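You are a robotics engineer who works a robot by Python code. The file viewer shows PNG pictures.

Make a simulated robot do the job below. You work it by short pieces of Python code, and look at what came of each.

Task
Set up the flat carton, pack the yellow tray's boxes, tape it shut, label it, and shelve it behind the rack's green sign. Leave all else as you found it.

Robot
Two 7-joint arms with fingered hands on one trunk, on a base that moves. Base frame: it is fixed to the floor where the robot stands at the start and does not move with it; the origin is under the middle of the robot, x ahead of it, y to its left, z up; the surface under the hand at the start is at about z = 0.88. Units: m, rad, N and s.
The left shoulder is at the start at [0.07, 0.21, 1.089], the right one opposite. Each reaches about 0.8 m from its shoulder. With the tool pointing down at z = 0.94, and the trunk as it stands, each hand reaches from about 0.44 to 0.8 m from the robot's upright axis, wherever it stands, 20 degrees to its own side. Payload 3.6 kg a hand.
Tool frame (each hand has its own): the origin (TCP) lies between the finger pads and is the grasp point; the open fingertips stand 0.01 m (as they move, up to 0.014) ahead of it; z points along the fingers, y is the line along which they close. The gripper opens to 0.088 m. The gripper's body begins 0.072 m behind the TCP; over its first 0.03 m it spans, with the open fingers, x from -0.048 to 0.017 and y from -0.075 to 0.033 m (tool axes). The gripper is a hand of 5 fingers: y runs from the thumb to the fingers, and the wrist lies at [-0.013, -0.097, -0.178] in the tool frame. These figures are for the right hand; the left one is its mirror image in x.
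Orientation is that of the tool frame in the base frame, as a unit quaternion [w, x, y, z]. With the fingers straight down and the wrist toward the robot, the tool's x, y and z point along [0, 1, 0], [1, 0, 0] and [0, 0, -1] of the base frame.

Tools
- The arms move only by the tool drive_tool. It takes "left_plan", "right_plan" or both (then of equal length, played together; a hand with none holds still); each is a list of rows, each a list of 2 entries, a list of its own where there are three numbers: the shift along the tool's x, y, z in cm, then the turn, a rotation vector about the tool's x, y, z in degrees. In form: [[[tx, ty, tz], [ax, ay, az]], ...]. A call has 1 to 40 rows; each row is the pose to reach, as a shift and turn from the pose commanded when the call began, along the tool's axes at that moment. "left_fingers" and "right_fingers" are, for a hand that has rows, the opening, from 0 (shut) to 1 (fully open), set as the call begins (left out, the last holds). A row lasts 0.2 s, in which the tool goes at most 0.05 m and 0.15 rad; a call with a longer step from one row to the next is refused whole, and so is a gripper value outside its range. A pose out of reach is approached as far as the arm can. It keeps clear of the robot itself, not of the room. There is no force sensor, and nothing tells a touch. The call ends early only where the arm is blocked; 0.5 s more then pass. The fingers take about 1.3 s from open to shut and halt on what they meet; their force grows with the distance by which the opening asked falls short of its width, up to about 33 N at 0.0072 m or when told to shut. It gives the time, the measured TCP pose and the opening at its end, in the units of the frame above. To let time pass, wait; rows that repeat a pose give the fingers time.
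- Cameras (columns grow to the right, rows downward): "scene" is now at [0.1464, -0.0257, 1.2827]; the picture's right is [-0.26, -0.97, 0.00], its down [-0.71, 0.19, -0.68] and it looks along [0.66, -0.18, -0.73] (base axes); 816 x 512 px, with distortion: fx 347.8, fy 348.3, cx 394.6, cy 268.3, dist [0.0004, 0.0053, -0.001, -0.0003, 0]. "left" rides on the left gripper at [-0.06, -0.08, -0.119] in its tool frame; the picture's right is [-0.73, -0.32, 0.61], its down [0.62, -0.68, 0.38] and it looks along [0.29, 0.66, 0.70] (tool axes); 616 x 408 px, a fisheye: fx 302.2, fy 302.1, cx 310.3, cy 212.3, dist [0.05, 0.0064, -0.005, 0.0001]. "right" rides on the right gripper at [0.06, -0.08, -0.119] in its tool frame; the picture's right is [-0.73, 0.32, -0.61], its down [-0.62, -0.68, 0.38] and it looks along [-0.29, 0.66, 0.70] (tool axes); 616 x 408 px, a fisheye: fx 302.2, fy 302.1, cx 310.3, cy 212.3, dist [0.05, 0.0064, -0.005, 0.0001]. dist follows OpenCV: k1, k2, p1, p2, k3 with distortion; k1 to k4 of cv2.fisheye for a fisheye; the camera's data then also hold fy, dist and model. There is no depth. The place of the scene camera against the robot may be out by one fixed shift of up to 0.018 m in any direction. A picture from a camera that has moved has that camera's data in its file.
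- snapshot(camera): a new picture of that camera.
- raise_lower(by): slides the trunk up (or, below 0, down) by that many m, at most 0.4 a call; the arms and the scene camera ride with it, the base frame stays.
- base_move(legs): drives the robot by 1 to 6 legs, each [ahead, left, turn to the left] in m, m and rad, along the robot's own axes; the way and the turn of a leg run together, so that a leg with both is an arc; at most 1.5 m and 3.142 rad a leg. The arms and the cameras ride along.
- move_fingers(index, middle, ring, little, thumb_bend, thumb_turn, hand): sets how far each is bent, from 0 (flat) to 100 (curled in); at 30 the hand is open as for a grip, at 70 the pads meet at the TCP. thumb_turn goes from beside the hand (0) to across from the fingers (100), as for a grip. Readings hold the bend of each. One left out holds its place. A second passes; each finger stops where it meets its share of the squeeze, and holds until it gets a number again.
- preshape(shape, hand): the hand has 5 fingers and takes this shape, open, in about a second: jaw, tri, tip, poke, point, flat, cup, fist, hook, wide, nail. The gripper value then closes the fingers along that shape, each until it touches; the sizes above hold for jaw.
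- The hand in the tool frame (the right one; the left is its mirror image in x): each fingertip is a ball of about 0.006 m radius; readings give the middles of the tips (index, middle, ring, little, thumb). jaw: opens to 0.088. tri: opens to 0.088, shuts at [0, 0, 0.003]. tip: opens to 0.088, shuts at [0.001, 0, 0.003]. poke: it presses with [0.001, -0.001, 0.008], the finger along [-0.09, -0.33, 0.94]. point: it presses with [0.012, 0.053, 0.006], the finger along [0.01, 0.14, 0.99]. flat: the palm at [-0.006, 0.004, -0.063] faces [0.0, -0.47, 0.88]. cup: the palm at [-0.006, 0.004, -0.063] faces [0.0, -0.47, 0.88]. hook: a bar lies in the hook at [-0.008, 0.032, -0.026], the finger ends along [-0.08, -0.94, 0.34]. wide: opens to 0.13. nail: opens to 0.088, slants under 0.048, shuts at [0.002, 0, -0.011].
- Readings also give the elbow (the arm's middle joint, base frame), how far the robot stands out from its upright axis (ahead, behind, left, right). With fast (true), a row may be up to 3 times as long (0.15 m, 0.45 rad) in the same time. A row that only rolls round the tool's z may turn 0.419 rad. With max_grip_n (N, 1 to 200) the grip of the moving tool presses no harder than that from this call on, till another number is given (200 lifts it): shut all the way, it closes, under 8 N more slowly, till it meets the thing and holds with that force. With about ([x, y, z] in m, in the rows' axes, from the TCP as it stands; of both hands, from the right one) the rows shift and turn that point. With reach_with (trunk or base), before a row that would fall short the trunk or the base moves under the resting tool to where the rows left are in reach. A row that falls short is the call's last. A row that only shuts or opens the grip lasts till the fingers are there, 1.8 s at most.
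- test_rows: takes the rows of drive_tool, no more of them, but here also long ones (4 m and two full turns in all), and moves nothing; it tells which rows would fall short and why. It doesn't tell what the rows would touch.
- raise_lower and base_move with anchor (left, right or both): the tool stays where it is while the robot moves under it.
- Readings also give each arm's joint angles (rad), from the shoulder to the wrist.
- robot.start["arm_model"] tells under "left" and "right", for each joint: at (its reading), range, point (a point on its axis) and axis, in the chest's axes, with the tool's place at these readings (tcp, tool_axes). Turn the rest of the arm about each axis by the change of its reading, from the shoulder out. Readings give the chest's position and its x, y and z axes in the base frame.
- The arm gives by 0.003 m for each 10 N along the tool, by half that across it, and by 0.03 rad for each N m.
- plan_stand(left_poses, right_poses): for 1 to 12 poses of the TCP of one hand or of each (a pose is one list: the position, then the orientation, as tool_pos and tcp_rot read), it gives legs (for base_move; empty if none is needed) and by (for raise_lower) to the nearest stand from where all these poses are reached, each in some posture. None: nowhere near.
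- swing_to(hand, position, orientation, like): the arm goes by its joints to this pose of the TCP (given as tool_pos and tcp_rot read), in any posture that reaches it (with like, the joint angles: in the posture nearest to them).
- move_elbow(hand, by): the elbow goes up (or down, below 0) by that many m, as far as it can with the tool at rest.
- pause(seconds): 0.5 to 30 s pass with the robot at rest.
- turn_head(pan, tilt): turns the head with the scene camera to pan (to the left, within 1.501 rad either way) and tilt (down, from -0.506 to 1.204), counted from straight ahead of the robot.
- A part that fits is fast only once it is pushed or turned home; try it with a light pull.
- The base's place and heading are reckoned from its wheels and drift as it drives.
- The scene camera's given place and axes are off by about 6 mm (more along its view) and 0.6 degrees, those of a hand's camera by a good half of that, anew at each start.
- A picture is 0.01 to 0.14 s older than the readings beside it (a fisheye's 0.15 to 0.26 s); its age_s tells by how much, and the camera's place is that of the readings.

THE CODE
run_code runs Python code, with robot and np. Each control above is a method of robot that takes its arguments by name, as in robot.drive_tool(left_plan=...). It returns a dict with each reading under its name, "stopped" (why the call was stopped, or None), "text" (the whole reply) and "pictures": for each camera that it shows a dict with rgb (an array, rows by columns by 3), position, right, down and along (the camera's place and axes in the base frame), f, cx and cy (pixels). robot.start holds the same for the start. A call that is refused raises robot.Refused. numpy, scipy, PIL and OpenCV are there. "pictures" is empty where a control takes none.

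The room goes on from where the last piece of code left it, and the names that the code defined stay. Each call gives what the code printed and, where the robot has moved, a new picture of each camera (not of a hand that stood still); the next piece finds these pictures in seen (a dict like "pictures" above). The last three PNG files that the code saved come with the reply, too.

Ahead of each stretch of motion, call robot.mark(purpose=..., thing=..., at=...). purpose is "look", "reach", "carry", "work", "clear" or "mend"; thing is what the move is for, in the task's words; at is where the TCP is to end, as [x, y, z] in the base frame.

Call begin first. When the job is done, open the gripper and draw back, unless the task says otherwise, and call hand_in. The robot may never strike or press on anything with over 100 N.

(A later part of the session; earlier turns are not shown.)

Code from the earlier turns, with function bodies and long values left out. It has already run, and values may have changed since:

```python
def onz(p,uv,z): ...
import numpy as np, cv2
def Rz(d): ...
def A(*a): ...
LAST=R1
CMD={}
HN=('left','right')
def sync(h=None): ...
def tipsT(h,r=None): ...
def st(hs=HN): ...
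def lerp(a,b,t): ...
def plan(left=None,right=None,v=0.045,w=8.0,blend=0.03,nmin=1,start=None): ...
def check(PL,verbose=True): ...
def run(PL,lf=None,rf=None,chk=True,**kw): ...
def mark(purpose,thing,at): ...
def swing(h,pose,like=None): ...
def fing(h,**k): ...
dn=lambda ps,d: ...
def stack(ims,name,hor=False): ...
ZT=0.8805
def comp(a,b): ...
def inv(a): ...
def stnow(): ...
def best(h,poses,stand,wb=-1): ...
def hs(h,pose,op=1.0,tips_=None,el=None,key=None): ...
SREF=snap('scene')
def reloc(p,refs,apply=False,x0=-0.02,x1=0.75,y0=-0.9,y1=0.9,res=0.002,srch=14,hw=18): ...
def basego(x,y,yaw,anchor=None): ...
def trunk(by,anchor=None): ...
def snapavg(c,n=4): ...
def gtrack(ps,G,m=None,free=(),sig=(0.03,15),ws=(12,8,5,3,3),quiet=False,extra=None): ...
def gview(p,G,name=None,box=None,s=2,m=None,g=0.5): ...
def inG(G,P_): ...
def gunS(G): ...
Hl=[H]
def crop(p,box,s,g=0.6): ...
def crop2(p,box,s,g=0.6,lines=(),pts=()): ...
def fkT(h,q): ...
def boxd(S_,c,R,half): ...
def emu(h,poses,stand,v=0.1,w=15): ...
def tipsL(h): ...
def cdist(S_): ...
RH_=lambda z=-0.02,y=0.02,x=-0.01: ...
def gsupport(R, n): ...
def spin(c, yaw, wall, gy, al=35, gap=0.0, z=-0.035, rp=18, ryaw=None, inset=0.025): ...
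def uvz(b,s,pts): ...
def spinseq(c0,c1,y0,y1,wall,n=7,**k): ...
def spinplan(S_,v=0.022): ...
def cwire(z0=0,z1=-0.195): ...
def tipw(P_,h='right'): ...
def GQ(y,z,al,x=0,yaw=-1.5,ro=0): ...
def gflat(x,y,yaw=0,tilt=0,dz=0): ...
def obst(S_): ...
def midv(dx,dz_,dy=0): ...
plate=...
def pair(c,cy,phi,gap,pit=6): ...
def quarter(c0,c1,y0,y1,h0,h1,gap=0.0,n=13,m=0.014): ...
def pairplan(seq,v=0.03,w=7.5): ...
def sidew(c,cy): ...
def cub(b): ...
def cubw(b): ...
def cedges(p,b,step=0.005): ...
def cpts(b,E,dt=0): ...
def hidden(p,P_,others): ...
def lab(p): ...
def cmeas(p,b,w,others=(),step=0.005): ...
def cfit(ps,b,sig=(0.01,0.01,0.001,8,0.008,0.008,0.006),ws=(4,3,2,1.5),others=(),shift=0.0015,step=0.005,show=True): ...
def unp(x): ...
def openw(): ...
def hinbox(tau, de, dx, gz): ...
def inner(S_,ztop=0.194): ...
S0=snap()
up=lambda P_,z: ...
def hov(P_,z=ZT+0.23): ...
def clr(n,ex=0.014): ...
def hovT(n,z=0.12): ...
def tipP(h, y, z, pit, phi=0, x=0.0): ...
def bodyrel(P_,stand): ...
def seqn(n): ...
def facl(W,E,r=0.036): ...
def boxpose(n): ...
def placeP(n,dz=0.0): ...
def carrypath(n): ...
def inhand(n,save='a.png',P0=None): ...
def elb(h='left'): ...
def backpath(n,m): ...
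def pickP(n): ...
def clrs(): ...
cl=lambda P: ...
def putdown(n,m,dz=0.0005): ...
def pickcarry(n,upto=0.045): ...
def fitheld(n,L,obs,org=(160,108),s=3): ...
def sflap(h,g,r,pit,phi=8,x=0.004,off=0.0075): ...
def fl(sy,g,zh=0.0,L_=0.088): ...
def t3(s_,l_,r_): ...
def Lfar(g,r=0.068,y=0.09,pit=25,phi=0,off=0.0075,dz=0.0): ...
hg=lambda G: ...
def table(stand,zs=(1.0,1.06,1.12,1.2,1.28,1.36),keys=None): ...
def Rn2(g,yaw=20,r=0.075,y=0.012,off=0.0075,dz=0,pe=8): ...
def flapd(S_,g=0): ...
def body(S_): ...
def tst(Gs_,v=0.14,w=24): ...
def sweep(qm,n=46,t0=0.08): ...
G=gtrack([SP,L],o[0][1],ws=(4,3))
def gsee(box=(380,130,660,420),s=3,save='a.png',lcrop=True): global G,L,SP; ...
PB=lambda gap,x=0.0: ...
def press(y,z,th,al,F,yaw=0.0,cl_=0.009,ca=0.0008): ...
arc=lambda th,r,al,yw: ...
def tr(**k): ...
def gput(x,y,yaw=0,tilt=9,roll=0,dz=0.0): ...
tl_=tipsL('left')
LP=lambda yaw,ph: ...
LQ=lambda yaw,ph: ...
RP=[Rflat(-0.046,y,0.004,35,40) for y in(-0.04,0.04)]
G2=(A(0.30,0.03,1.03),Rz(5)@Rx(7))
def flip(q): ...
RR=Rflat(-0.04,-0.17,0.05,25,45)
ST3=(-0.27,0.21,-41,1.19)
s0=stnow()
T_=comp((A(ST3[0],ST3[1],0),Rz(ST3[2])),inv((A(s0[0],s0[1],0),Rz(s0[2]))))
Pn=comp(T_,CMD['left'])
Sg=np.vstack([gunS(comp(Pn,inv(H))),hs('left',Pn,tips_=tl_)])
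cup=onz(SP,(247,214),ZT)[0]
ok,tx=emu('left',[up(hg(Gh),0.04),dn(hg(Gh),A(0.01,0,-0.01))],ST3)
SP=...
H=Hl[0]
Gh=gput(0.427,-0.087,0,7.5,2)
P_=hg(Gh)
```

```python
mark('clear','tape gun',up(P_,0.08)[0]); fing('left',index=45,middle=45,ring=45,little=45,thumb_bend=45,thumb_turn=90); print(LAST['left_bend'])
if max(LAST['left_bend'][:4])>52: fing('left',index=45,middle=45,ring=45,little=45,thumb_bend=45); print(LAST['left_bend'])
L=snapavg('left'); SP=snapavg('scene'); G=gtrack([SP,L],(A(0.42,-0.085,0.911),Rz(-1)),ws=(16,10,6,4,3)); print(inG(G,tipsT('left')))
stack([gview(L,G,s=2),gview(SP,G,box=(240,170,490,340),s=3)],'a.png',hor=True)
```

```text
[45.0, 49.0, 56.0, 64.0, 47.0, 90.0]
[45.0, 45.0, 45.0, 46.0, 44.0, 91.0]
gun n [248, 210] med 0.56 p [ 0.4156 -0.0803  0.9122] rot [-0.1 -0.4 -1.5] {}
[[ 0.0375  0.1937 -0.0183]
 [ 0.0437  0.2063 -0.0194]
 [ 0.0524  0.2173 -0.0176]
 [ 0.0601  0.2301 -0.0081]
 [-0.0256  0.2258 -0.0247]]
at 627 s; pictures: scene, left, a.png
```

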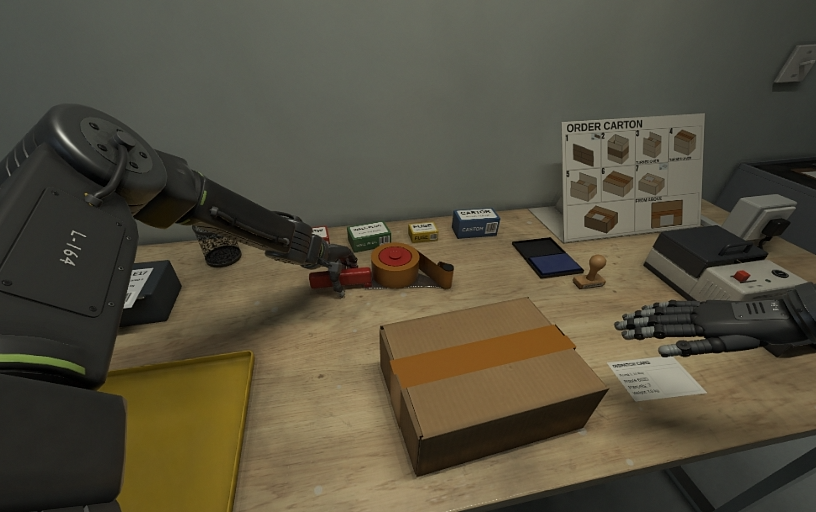

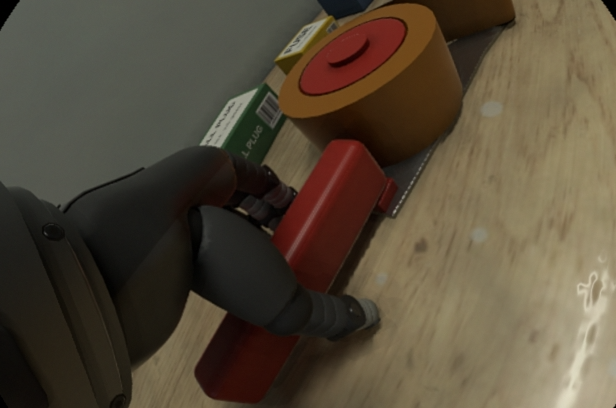

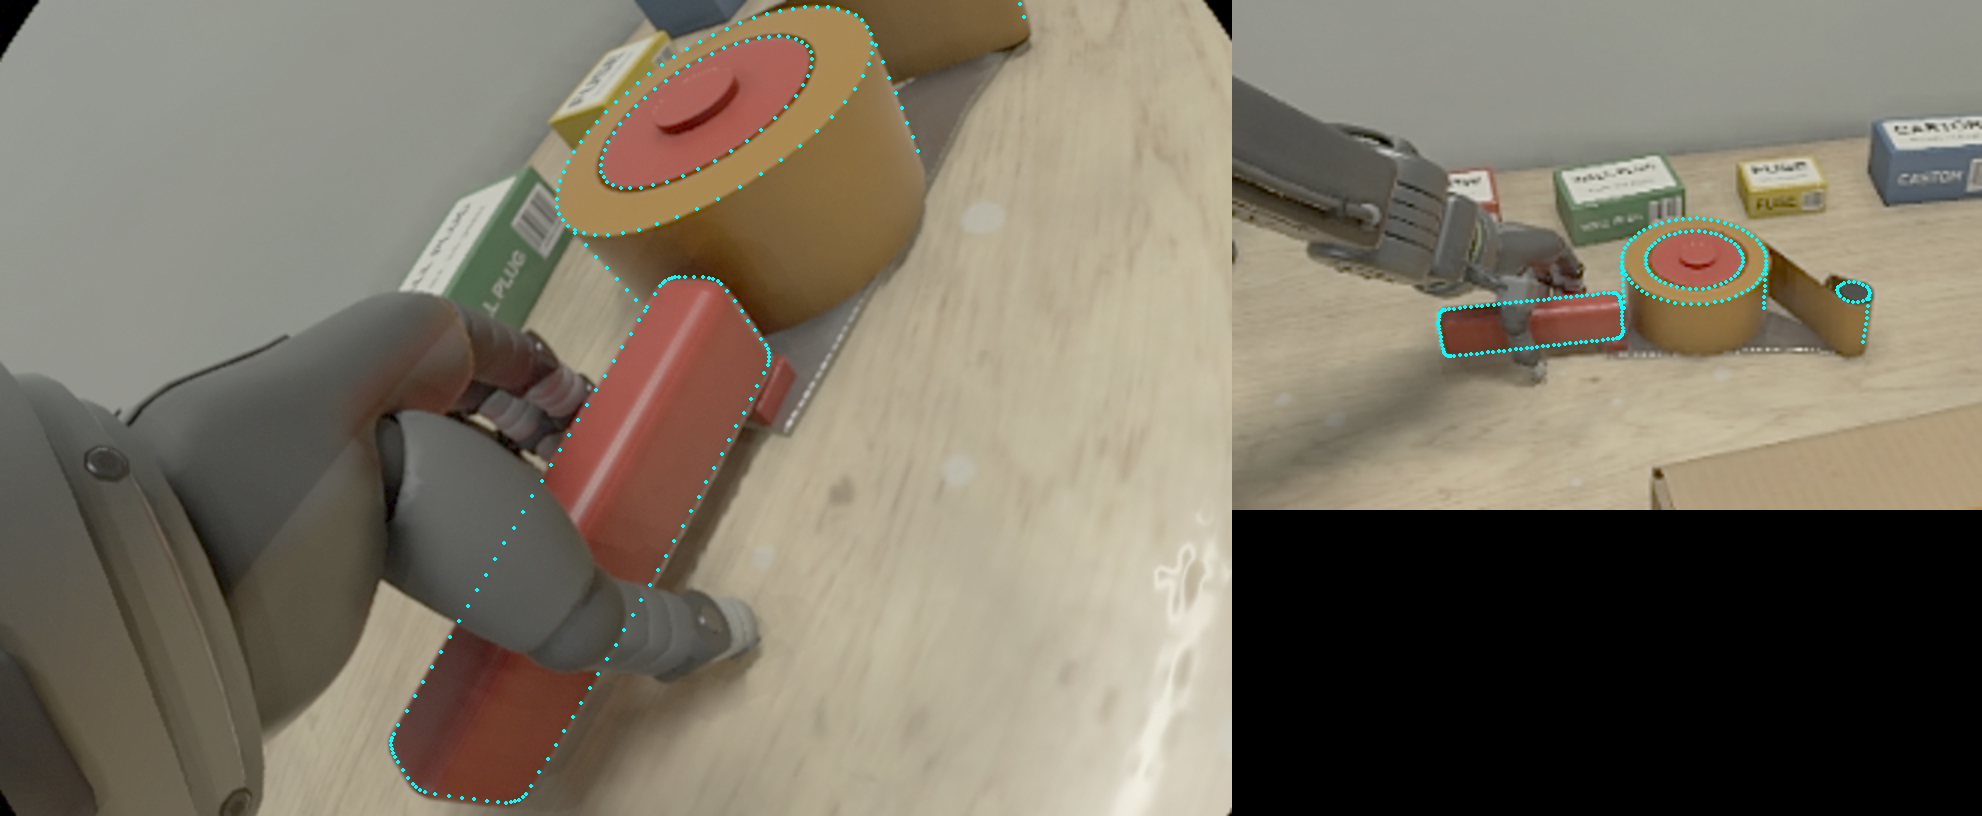

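```python
import time, inspect
st()
```

```text
left p [0.465  0.1362 0.8933] err mm [-0.5 -0.8  0.3] deg [-0.3  0.2 -0.1] w 0.0547 bend [45.0, 45.0, 45.0, 46.0, 44.0, 91.0] 
   q [-1.117, 2.276, 0.284, 1.415, 0.855, -0.073, 1.511] elbow [0.217 0.363 1.256]
right p [ 0.0604 -0.2839  1.0127] err mm [-0.4 -0.1  0.4] deg [0. 0. 0.] w 0.0001 bend [0.0, 0.0, 0.0, 0.0, 32.0, 0.0] 
   q [2.039, 0.52, -2.478, 1.276, -0.14, 0.97, 1.578] elbow [-0.255 -0.267  1.296]
chest [-0.2698  0.2065  1.193 ] t 627.1
at 627 s; pictures: none, as the robot has not moved
```

```python
from PIL import Image
p=snapavg('scene',4)
stack([crop(p,(0,0,816,512),2,0.7)],'a.png')
print(LP(0,28)); print(LQ(0,38))
print(stnow())
print(CMD['left'])
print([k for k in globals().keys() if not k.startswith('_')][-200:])
```

```text
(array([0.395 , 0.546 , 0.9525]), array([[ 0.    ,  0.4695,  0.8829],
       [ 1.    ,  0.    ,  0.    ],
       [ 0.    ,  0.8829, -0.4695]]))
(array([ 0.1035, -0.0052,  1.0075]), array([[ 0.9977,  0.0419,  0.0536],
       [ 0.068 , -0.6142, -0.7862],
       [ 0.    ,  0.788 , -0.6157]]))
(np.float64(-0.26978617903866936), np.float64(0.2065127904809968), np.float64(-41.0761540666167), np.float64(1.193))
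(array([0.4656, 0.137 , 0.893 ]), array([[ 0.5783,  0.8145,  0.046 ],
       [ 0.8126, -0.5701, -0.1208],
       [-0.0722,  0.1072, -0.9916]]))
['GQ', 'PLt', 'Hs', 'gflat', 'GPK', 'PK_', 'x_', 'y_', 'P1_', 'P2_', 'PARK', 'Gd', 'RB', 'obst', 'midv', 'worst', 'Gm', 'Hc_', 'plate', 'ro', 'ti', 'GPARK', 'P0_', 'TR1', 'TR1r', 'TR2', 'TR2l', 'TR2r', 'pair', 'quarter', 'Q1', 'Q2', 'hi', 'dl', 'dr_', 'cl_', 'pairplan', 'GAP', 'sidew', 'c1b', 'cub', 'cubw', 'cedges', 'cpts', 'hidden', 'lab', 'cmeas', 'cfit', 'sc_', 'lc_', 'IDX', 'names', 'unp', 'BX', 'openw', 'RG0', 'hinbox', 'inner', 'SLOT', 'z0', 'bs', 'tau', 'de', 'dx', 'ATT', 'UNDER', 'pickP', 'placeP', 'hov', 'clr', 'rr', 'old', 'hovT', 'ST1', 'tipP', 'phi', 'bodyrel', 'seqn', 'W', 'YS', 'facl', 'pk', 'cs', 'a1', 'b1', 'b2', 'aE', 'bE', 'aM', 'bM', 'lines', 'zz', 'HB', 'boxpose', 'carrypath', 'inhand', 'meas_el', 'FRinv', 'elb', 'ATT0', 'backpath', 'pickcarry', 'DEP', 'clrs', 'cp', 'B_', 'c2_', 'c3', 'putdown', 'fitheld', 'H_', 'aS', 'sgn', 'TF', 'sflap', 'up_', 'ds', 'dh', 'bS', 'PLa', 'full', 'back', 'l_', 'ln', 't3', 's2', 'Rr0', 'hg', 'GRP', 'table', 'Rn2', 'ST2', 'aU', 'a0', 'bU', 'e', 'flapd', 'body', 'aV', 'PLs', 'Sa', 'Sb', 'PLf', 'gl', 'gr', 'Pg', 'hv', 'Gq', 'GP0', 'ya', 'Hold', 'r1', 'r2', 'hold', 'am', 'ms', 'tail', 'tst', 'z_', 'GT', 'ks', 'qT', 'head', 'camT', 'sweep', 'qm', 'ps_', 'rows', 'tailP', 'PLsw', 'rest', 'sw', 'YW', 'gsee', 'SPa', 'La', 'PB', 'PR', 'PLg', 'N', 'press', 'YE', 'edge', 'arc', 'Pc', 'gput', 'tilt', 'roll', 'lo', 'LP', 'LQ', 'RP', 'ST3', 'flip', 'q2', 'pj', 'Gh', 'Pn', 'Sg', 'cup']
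at 627 s; pictures: a.png
```

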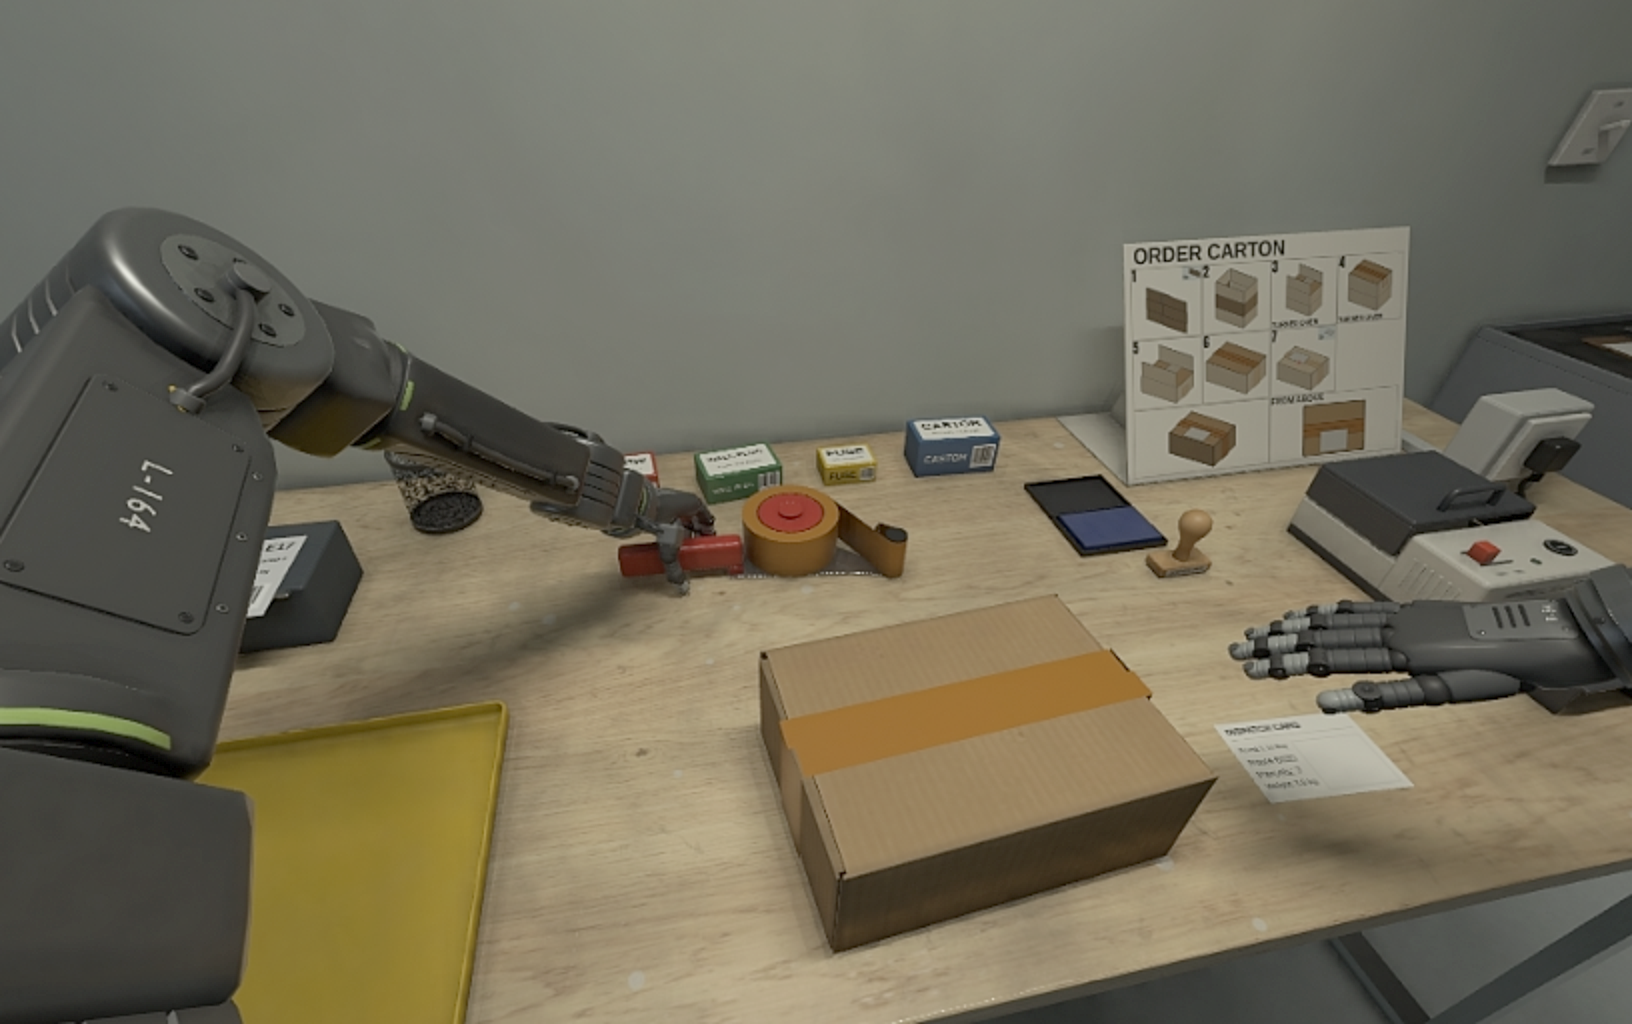

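```python
p=snapavg('scene',12)
stack([crop(p,(555,105,715,250),10,0.9)],'a.png')
stand=(-0.2698,0.2065,-41.08,1.283)
for nm,P in [('LP',LP(0,28)),('LPpre',(LP(0,28)[0]+A(-0.08,0,0.04),LP(0,28)[1])),('LQ',LQ(0,38))]:
    for wb in (-1,1):
        r=best('left',[P],stand,wb)
        print(nm,wb,r)
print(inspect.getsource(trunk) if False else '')
```

```text
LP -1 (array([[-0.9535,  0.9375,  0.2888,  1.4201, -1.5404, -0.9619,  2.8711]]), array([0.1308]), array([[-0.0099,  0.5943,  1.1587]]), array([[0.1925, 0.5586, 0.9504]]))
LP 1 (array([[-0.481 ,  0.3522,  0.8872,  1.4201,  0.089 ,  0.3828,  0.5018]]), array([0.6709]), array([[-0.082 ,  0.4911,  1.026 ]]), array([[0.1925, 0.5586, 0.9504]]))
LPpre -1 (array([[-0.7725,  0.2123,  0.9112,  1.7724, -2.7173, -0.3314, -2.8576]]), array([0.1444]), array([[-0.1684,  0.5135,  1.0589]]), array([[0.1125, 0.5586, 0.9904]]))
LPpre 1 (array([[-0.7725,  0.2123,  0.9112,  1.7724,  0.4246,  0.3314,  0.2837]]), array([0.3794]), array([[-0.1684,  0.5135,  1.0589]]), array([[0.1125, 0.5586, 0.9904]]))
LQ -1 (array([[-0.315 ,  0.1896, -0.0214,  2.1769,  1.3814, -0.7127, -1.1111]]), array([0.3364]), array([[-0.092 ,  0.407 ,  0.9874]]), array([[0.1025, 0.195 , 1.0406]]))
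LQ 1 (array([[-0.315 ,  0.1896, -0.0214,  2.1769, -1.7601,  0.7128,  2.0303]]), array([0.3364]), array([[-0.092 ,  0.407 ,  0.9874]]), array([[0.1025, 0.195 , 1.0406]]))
at 627 s; pictures: a.png
```

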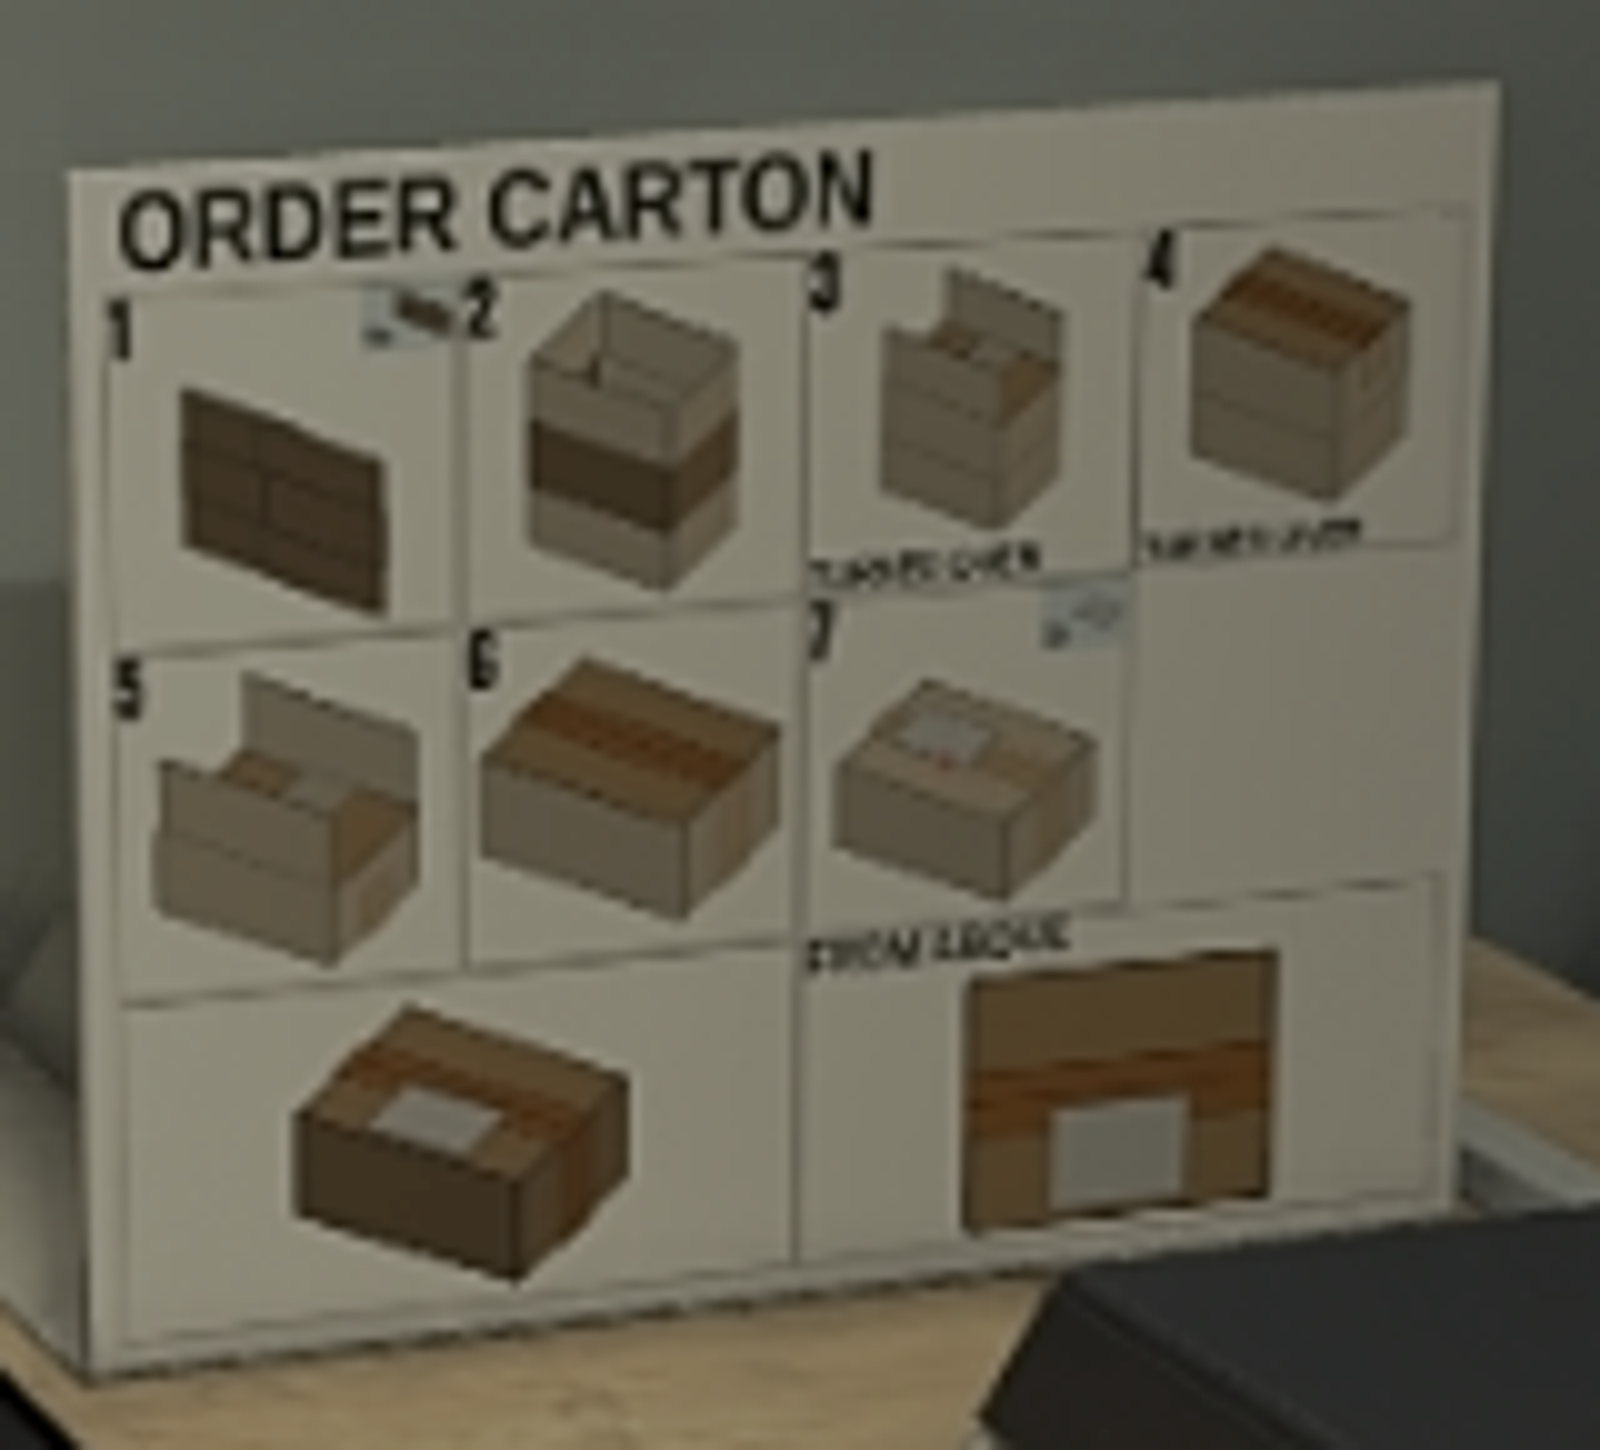

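```python
Pn=up(CMD['left'],0.09)
mark('clear','tape gun',Pn[0])
trunk(0.09,anchor='right')
st()
p=snapavg('scene',4)
print(reloc(p,[SREF,S0],apply=False))
stack([crop(p,(0,0,816,512),2,0.7)],'a.png')
```

```text
right moved [-0.1 -0.  -0.9]
left p [0.4651 0.1364 0.9834] err mm [0. 0. 0.] deg [0. 0. 0.] w 0.0547 bend [45.0, 45.0, 45.0, 45.0, 44.0, 91.0] 
   q [-1.117, 2.271, 0.29, 1.417, 0.874, -0.077, 1.489] elbow [0.215 0.365 1.346]
right p [ 0.0603 -0.2839  1.0118] err mm [-0.4 -0.1  0.4] deg [-0. -0.  0.] w 0.0001 bend [0.0, 0.0, 0.0, 0.0, 32.0, 0.0] 
   q [1.836, 0.504, -2.459, 1.216, -0.136, 0.867, 1.463] elbow [-0.24  -0.273  1.333]
chest [-0.269   0.2059  1.2806] t 629.1
reloc n 398 inl 210 d mm [0. 0.] deg 0.01 rms 1.31 span [ 0.04 -0.56] [0.69 0.64]
[0.     0.     0.0114]
at 629 s; pictures: scene, left, a.png
```

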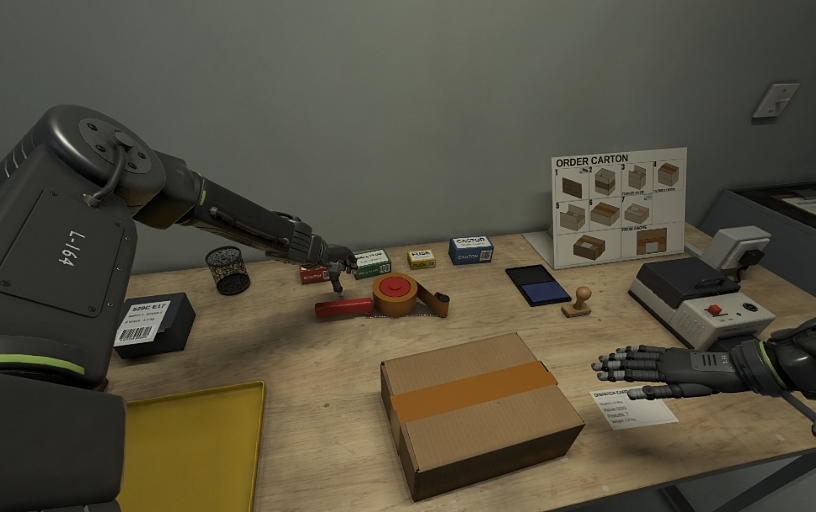

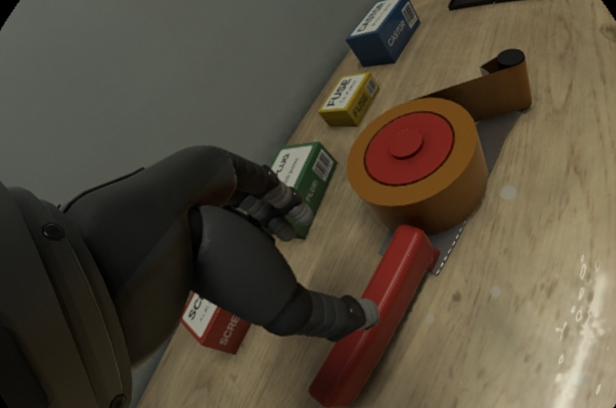

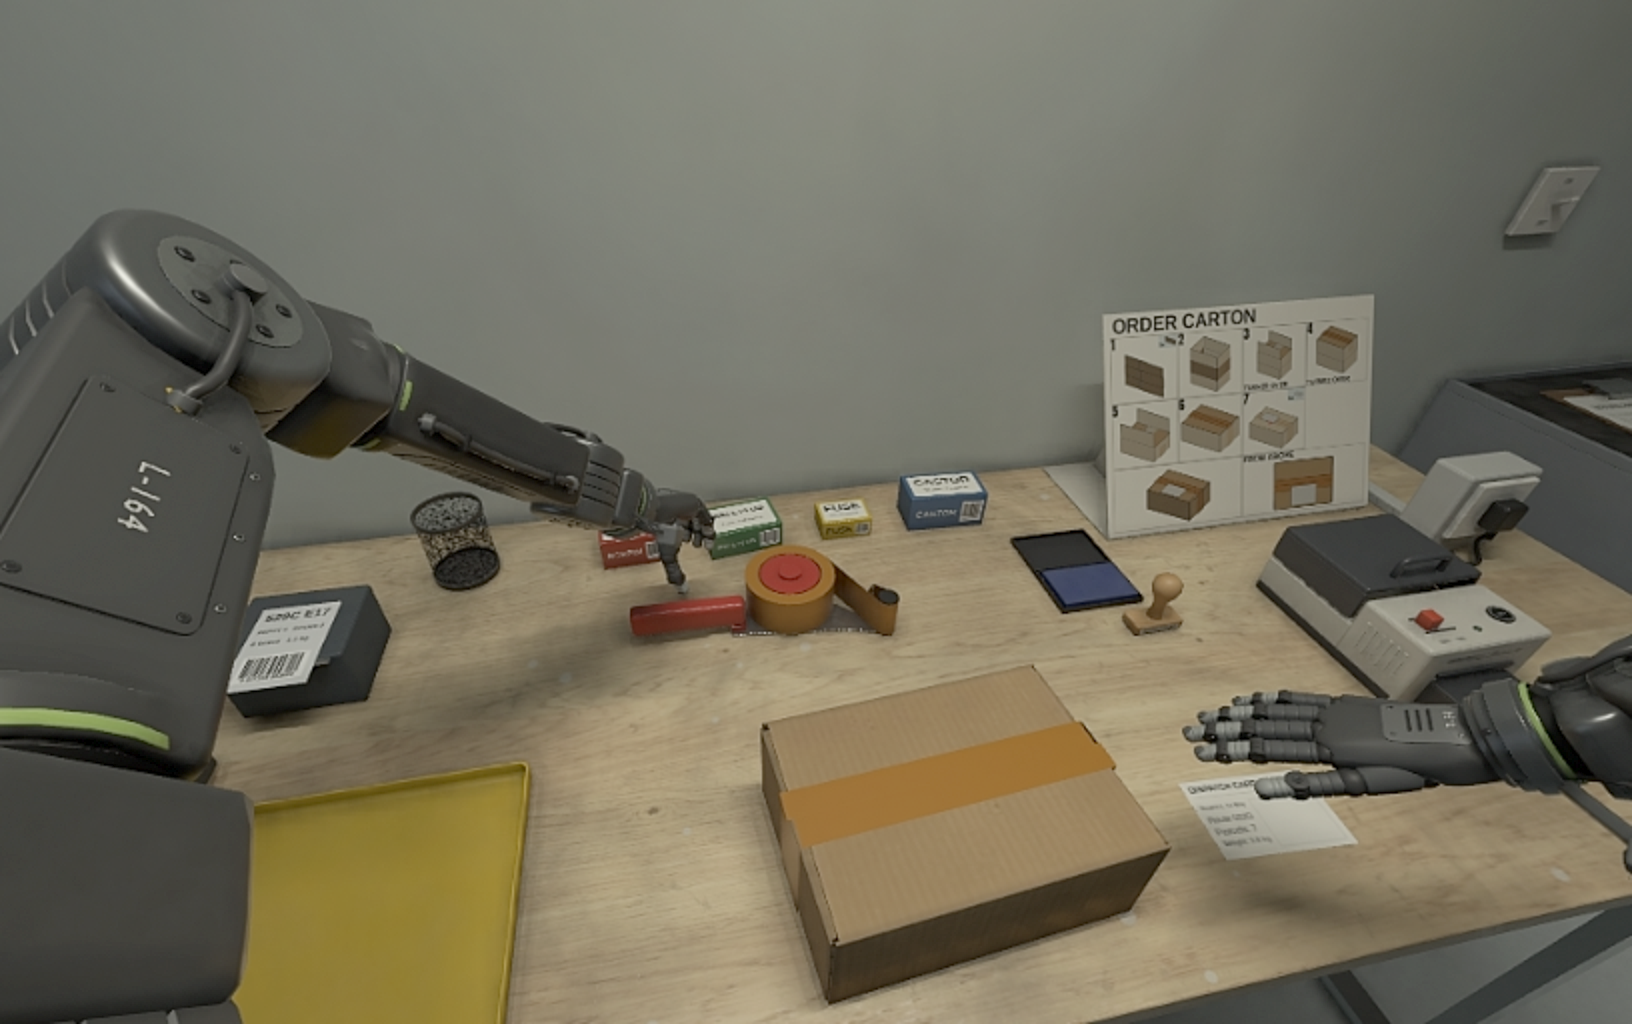

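```python
p=snapavg('scene',10); PLAB0=p
box=(100,280,210,370)
lines=[]
z=ZT+0.071
L=[A(0.383,0.507,z),A(0.497,0.507,z),A(0.497,0.585,z),A(0.383,0.585,z),A(0.383,0.507,z)]
stack([crop2(p,box,14,0.7,lines=[L])],'a.png')
Ppre=(A(0.315,0.546,ZT+0.072+0.03),LP(0,28)[1])
PL=plan(left=[(A(0.36,0.36,1.04),lerp(CMD['left'],Ppre,0.55)[1]),Ppre])
print(check(PL))
q0=np.array(LAST['left']['joints']) if 'left' in LAST and isinstance(LAST['left'],dict) and 'joints' in LAST['left'] else None
print(q0, list(LAST.keys()))
```

```text
12 rows: every row is in reach
True
None ['stopped', 'text', 'clock', 'left_tool_pos', 'left_tcp_rot', 'left_width', 'left_shape', 'left_bend', 'left_fingertips', 'left_joint angles', 'left_elbow', 'right_tool_pos', 'right_tcp_rot', 'right_width', 'right_shape', 'right_bend', 'right_fingertips', 'right_joint angles', 'right_elbow', 'trunk travel left (down, up)', 'robot x, y, heading', 'stands out', 'chest position', 'chest axes', 'head pan, tilt', 'pictures']
at 629 s; pictures: scene, a.png
```

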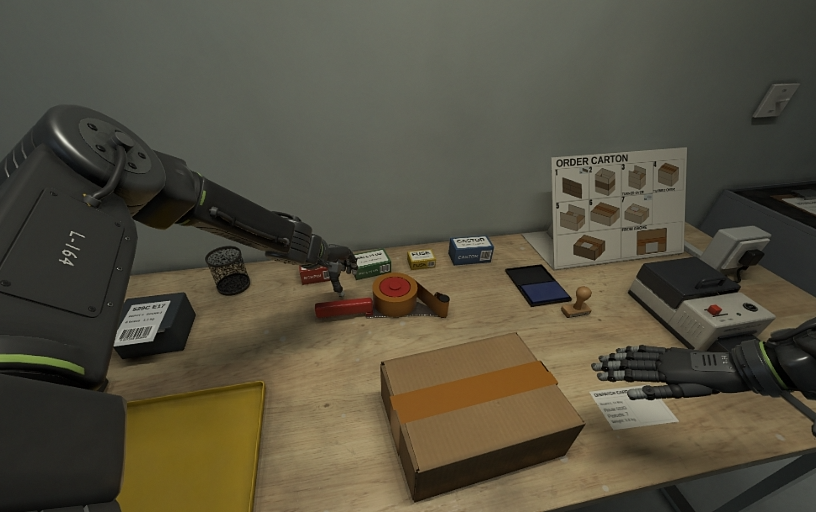

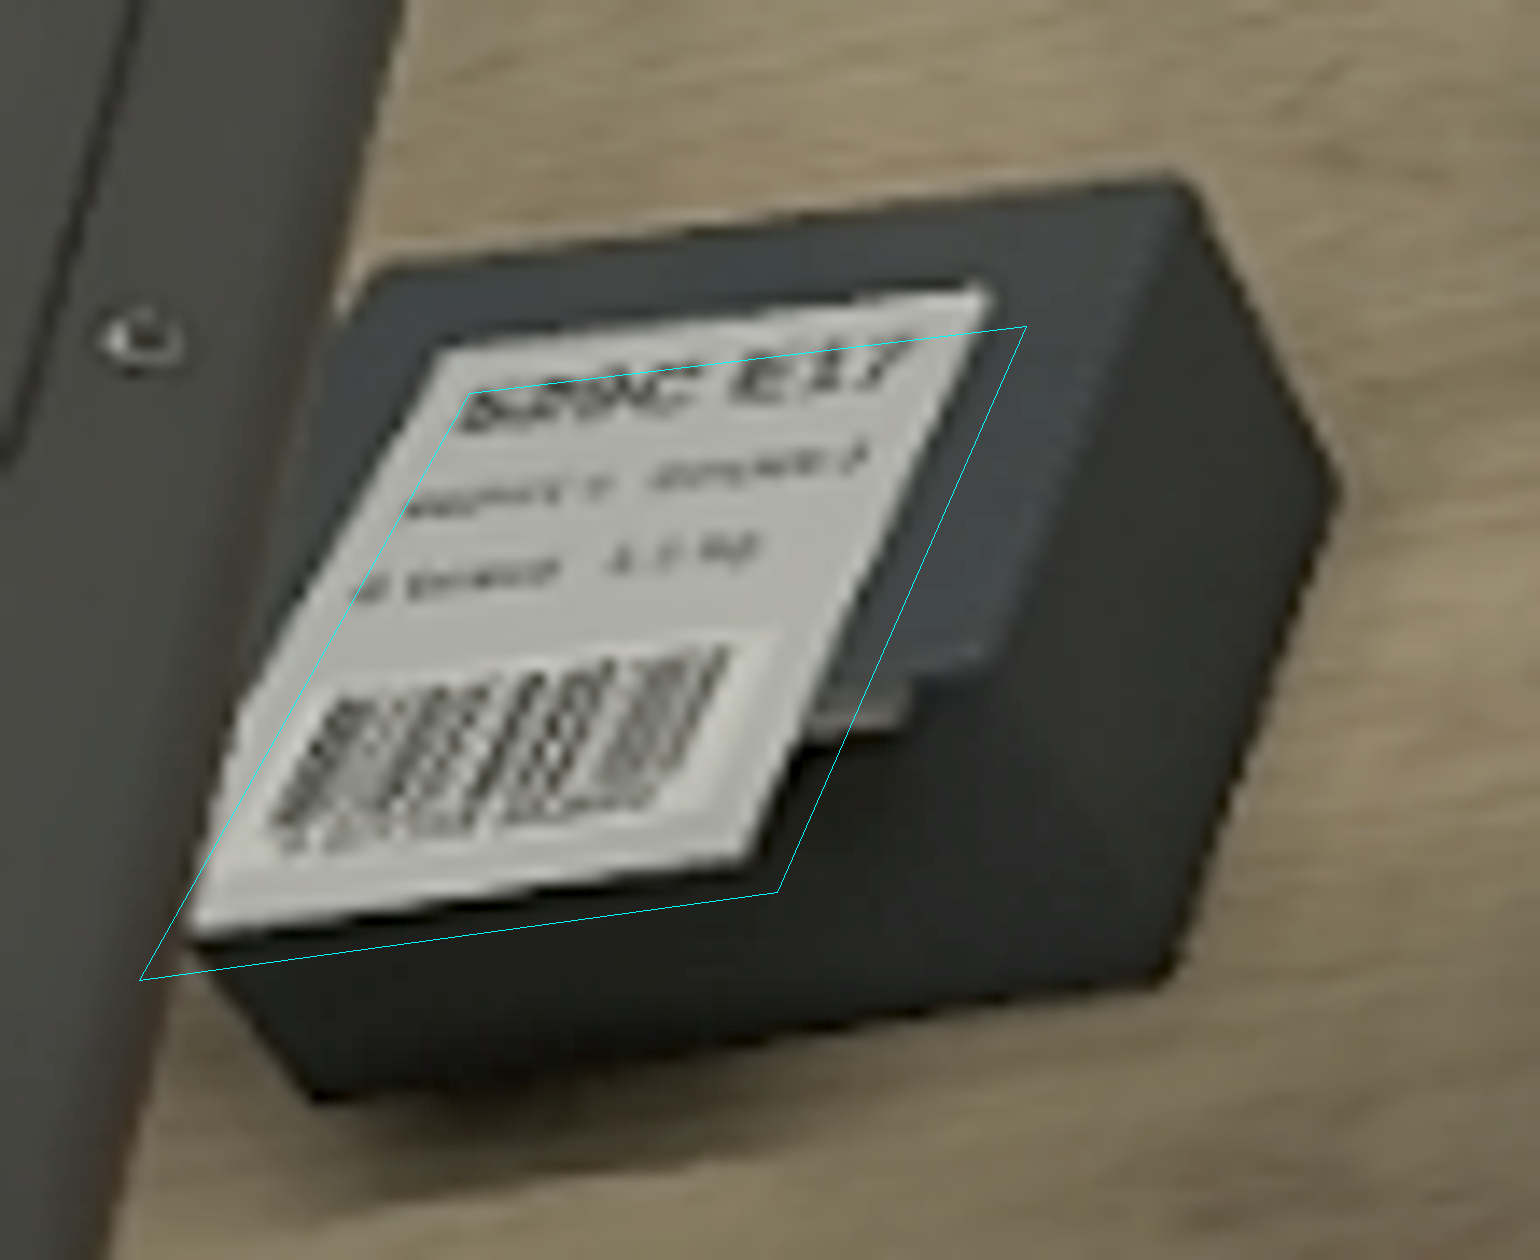

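```python
Ppre=(A(0.315,0.546,ZT+0.075+0.02),LP(0,28)[1])
seq=[(A(0.36,0.36,1.04),lerp(CMD['left'],Ppre,0.55)[1]),Ppre,LP(0,28),up(LP(0,28),0.04),lerp(up(LP(0,28),0.1),up(LQ(0,38),0.04),0.5),up(LQ(0,38),0.04),LQ(0,38)]
PL=plan(left=seq,v=0.1,w=15)
print(type(PL), (len(PL['left']) if isinstance(PL,dict) else len(PL)))
try:
    print(emu('left',seq,stnow()))
except Exception as e: print('emu',e)
q0=np.array(LAST['left_joint angles'])
r=best('left',[Ppre],stnow(),1); q1=r[0][0]; print(q1,r[1])
for s in np.linspace(0,1,11):
    P=fkT('left',q0+(q1-q0)*s)
    print(round(s,1),np.round(P[0],3) if not isinstance(P[0],tuple) else P)
```

```text
<class 'dict'> 14
(True, '14 rows: every row is in reach\n')
[-0.7559  0.212   0.8914  1.7241  0.4008  0.3723  0.2924] [0.396]
0.0 [0.464 0.137 0.983]
0.1 [0.471 0.177 0.994]
0.2 [0.475 0.217 1.004]
0.3 [0.476 0.258 1.013]
0.4 [0.472 0.3   1.021]
0.5 [0.464 0.344 1.025]
0.6 [0.449 0.389 1.025]
0.7 [0.427 0.434 1.021]
0.8 [0.398 0.477 1.011]
0.9 [0.36  0.515 0.995]
1.0 [0.314 0.546 0.974]
at 629 s; pictures: scene
```

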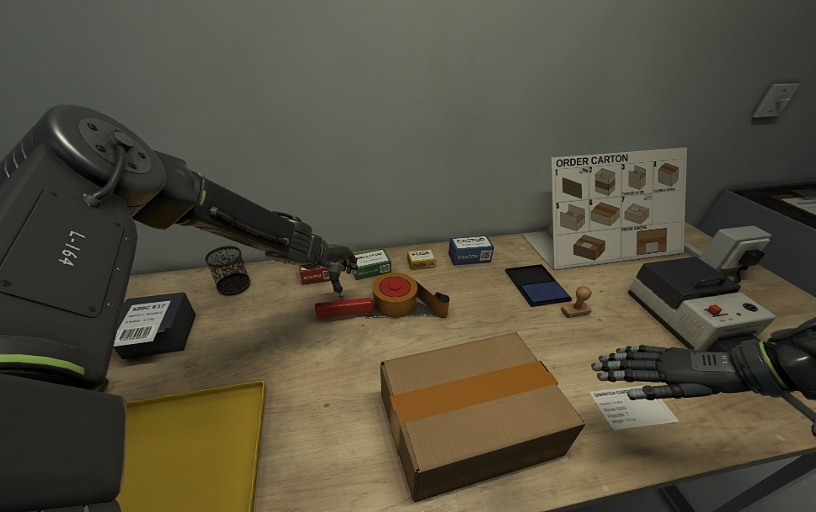

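```python
Ppre=(A(0.295,0.546,0.995),LP(0,28)[1])
r=best('left',[Ppre],stnow(),1); q1=r[0][0]; print(q1,r[1])
q0=np.array(LAST['left_joint angles'])
for s in np.linspace(0.5,1,6):
    P=fkT('left',q0+(q1-q0)*s); print(round(s,1),np.round(P[0],3))
mark('reach','label',A(0.395,0.546,ZT+0.076))
swing('left',Ppre,like=[float(v) for v in q1])
st()
PS1=snapavg('scene',6); PL1=snapavg('left',6)
stack([crop(PS1,(0,0,816,512),2,0.7)],'a.png')
stack([crop(PL1,(0,0,616,408),3,0.7)],'b.png')
```

```text
[-0.8433  0.1798  0.9038  1.8289  0.5097  0.3549  0.2241] [0.3086]
0.5 [0.444 0.336 1.013]
0.6 [0.429 0.379 1.016]
0.7 [0.408 0.424 1.017]
0.8 [0.378 0.468 1.013]
0.9 [0.341 0.51  1.005]
1.0 [0.294 0.546 0.994]
left p [0.2945 0.5456 0.9945] err mm [-0.5 -0.4 -0.5] deg [ 0.2  0.3 -0.1] w 0.0547 bend [45.0, 45.0, 45.0, 45.0, 44.0, 91.0] 
   q [-0.831, 0.178, 0.913, 1.826, 0.466, 0.346, 0.262] elbow [-0.189  0.516  1.065]
right p [ 0.0602 -0.284   1.0127] err mm [-0.4 -0.1  1.3] deg [-0. -0.  0.] w 0.0001 bend [0.0, 0.0, 0.0, 0.0, 32.0, 0.0] 
   q [1.831, 0.499, -2.457, 1.203, -0.134, 0.874, 1.461] elbow [-0.237 -0.274  1.33 ]
chest [-0.2709  0.2084  1.2815] t 633.2
at 633 s; pictures: scene, left, a.png, b.png
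```

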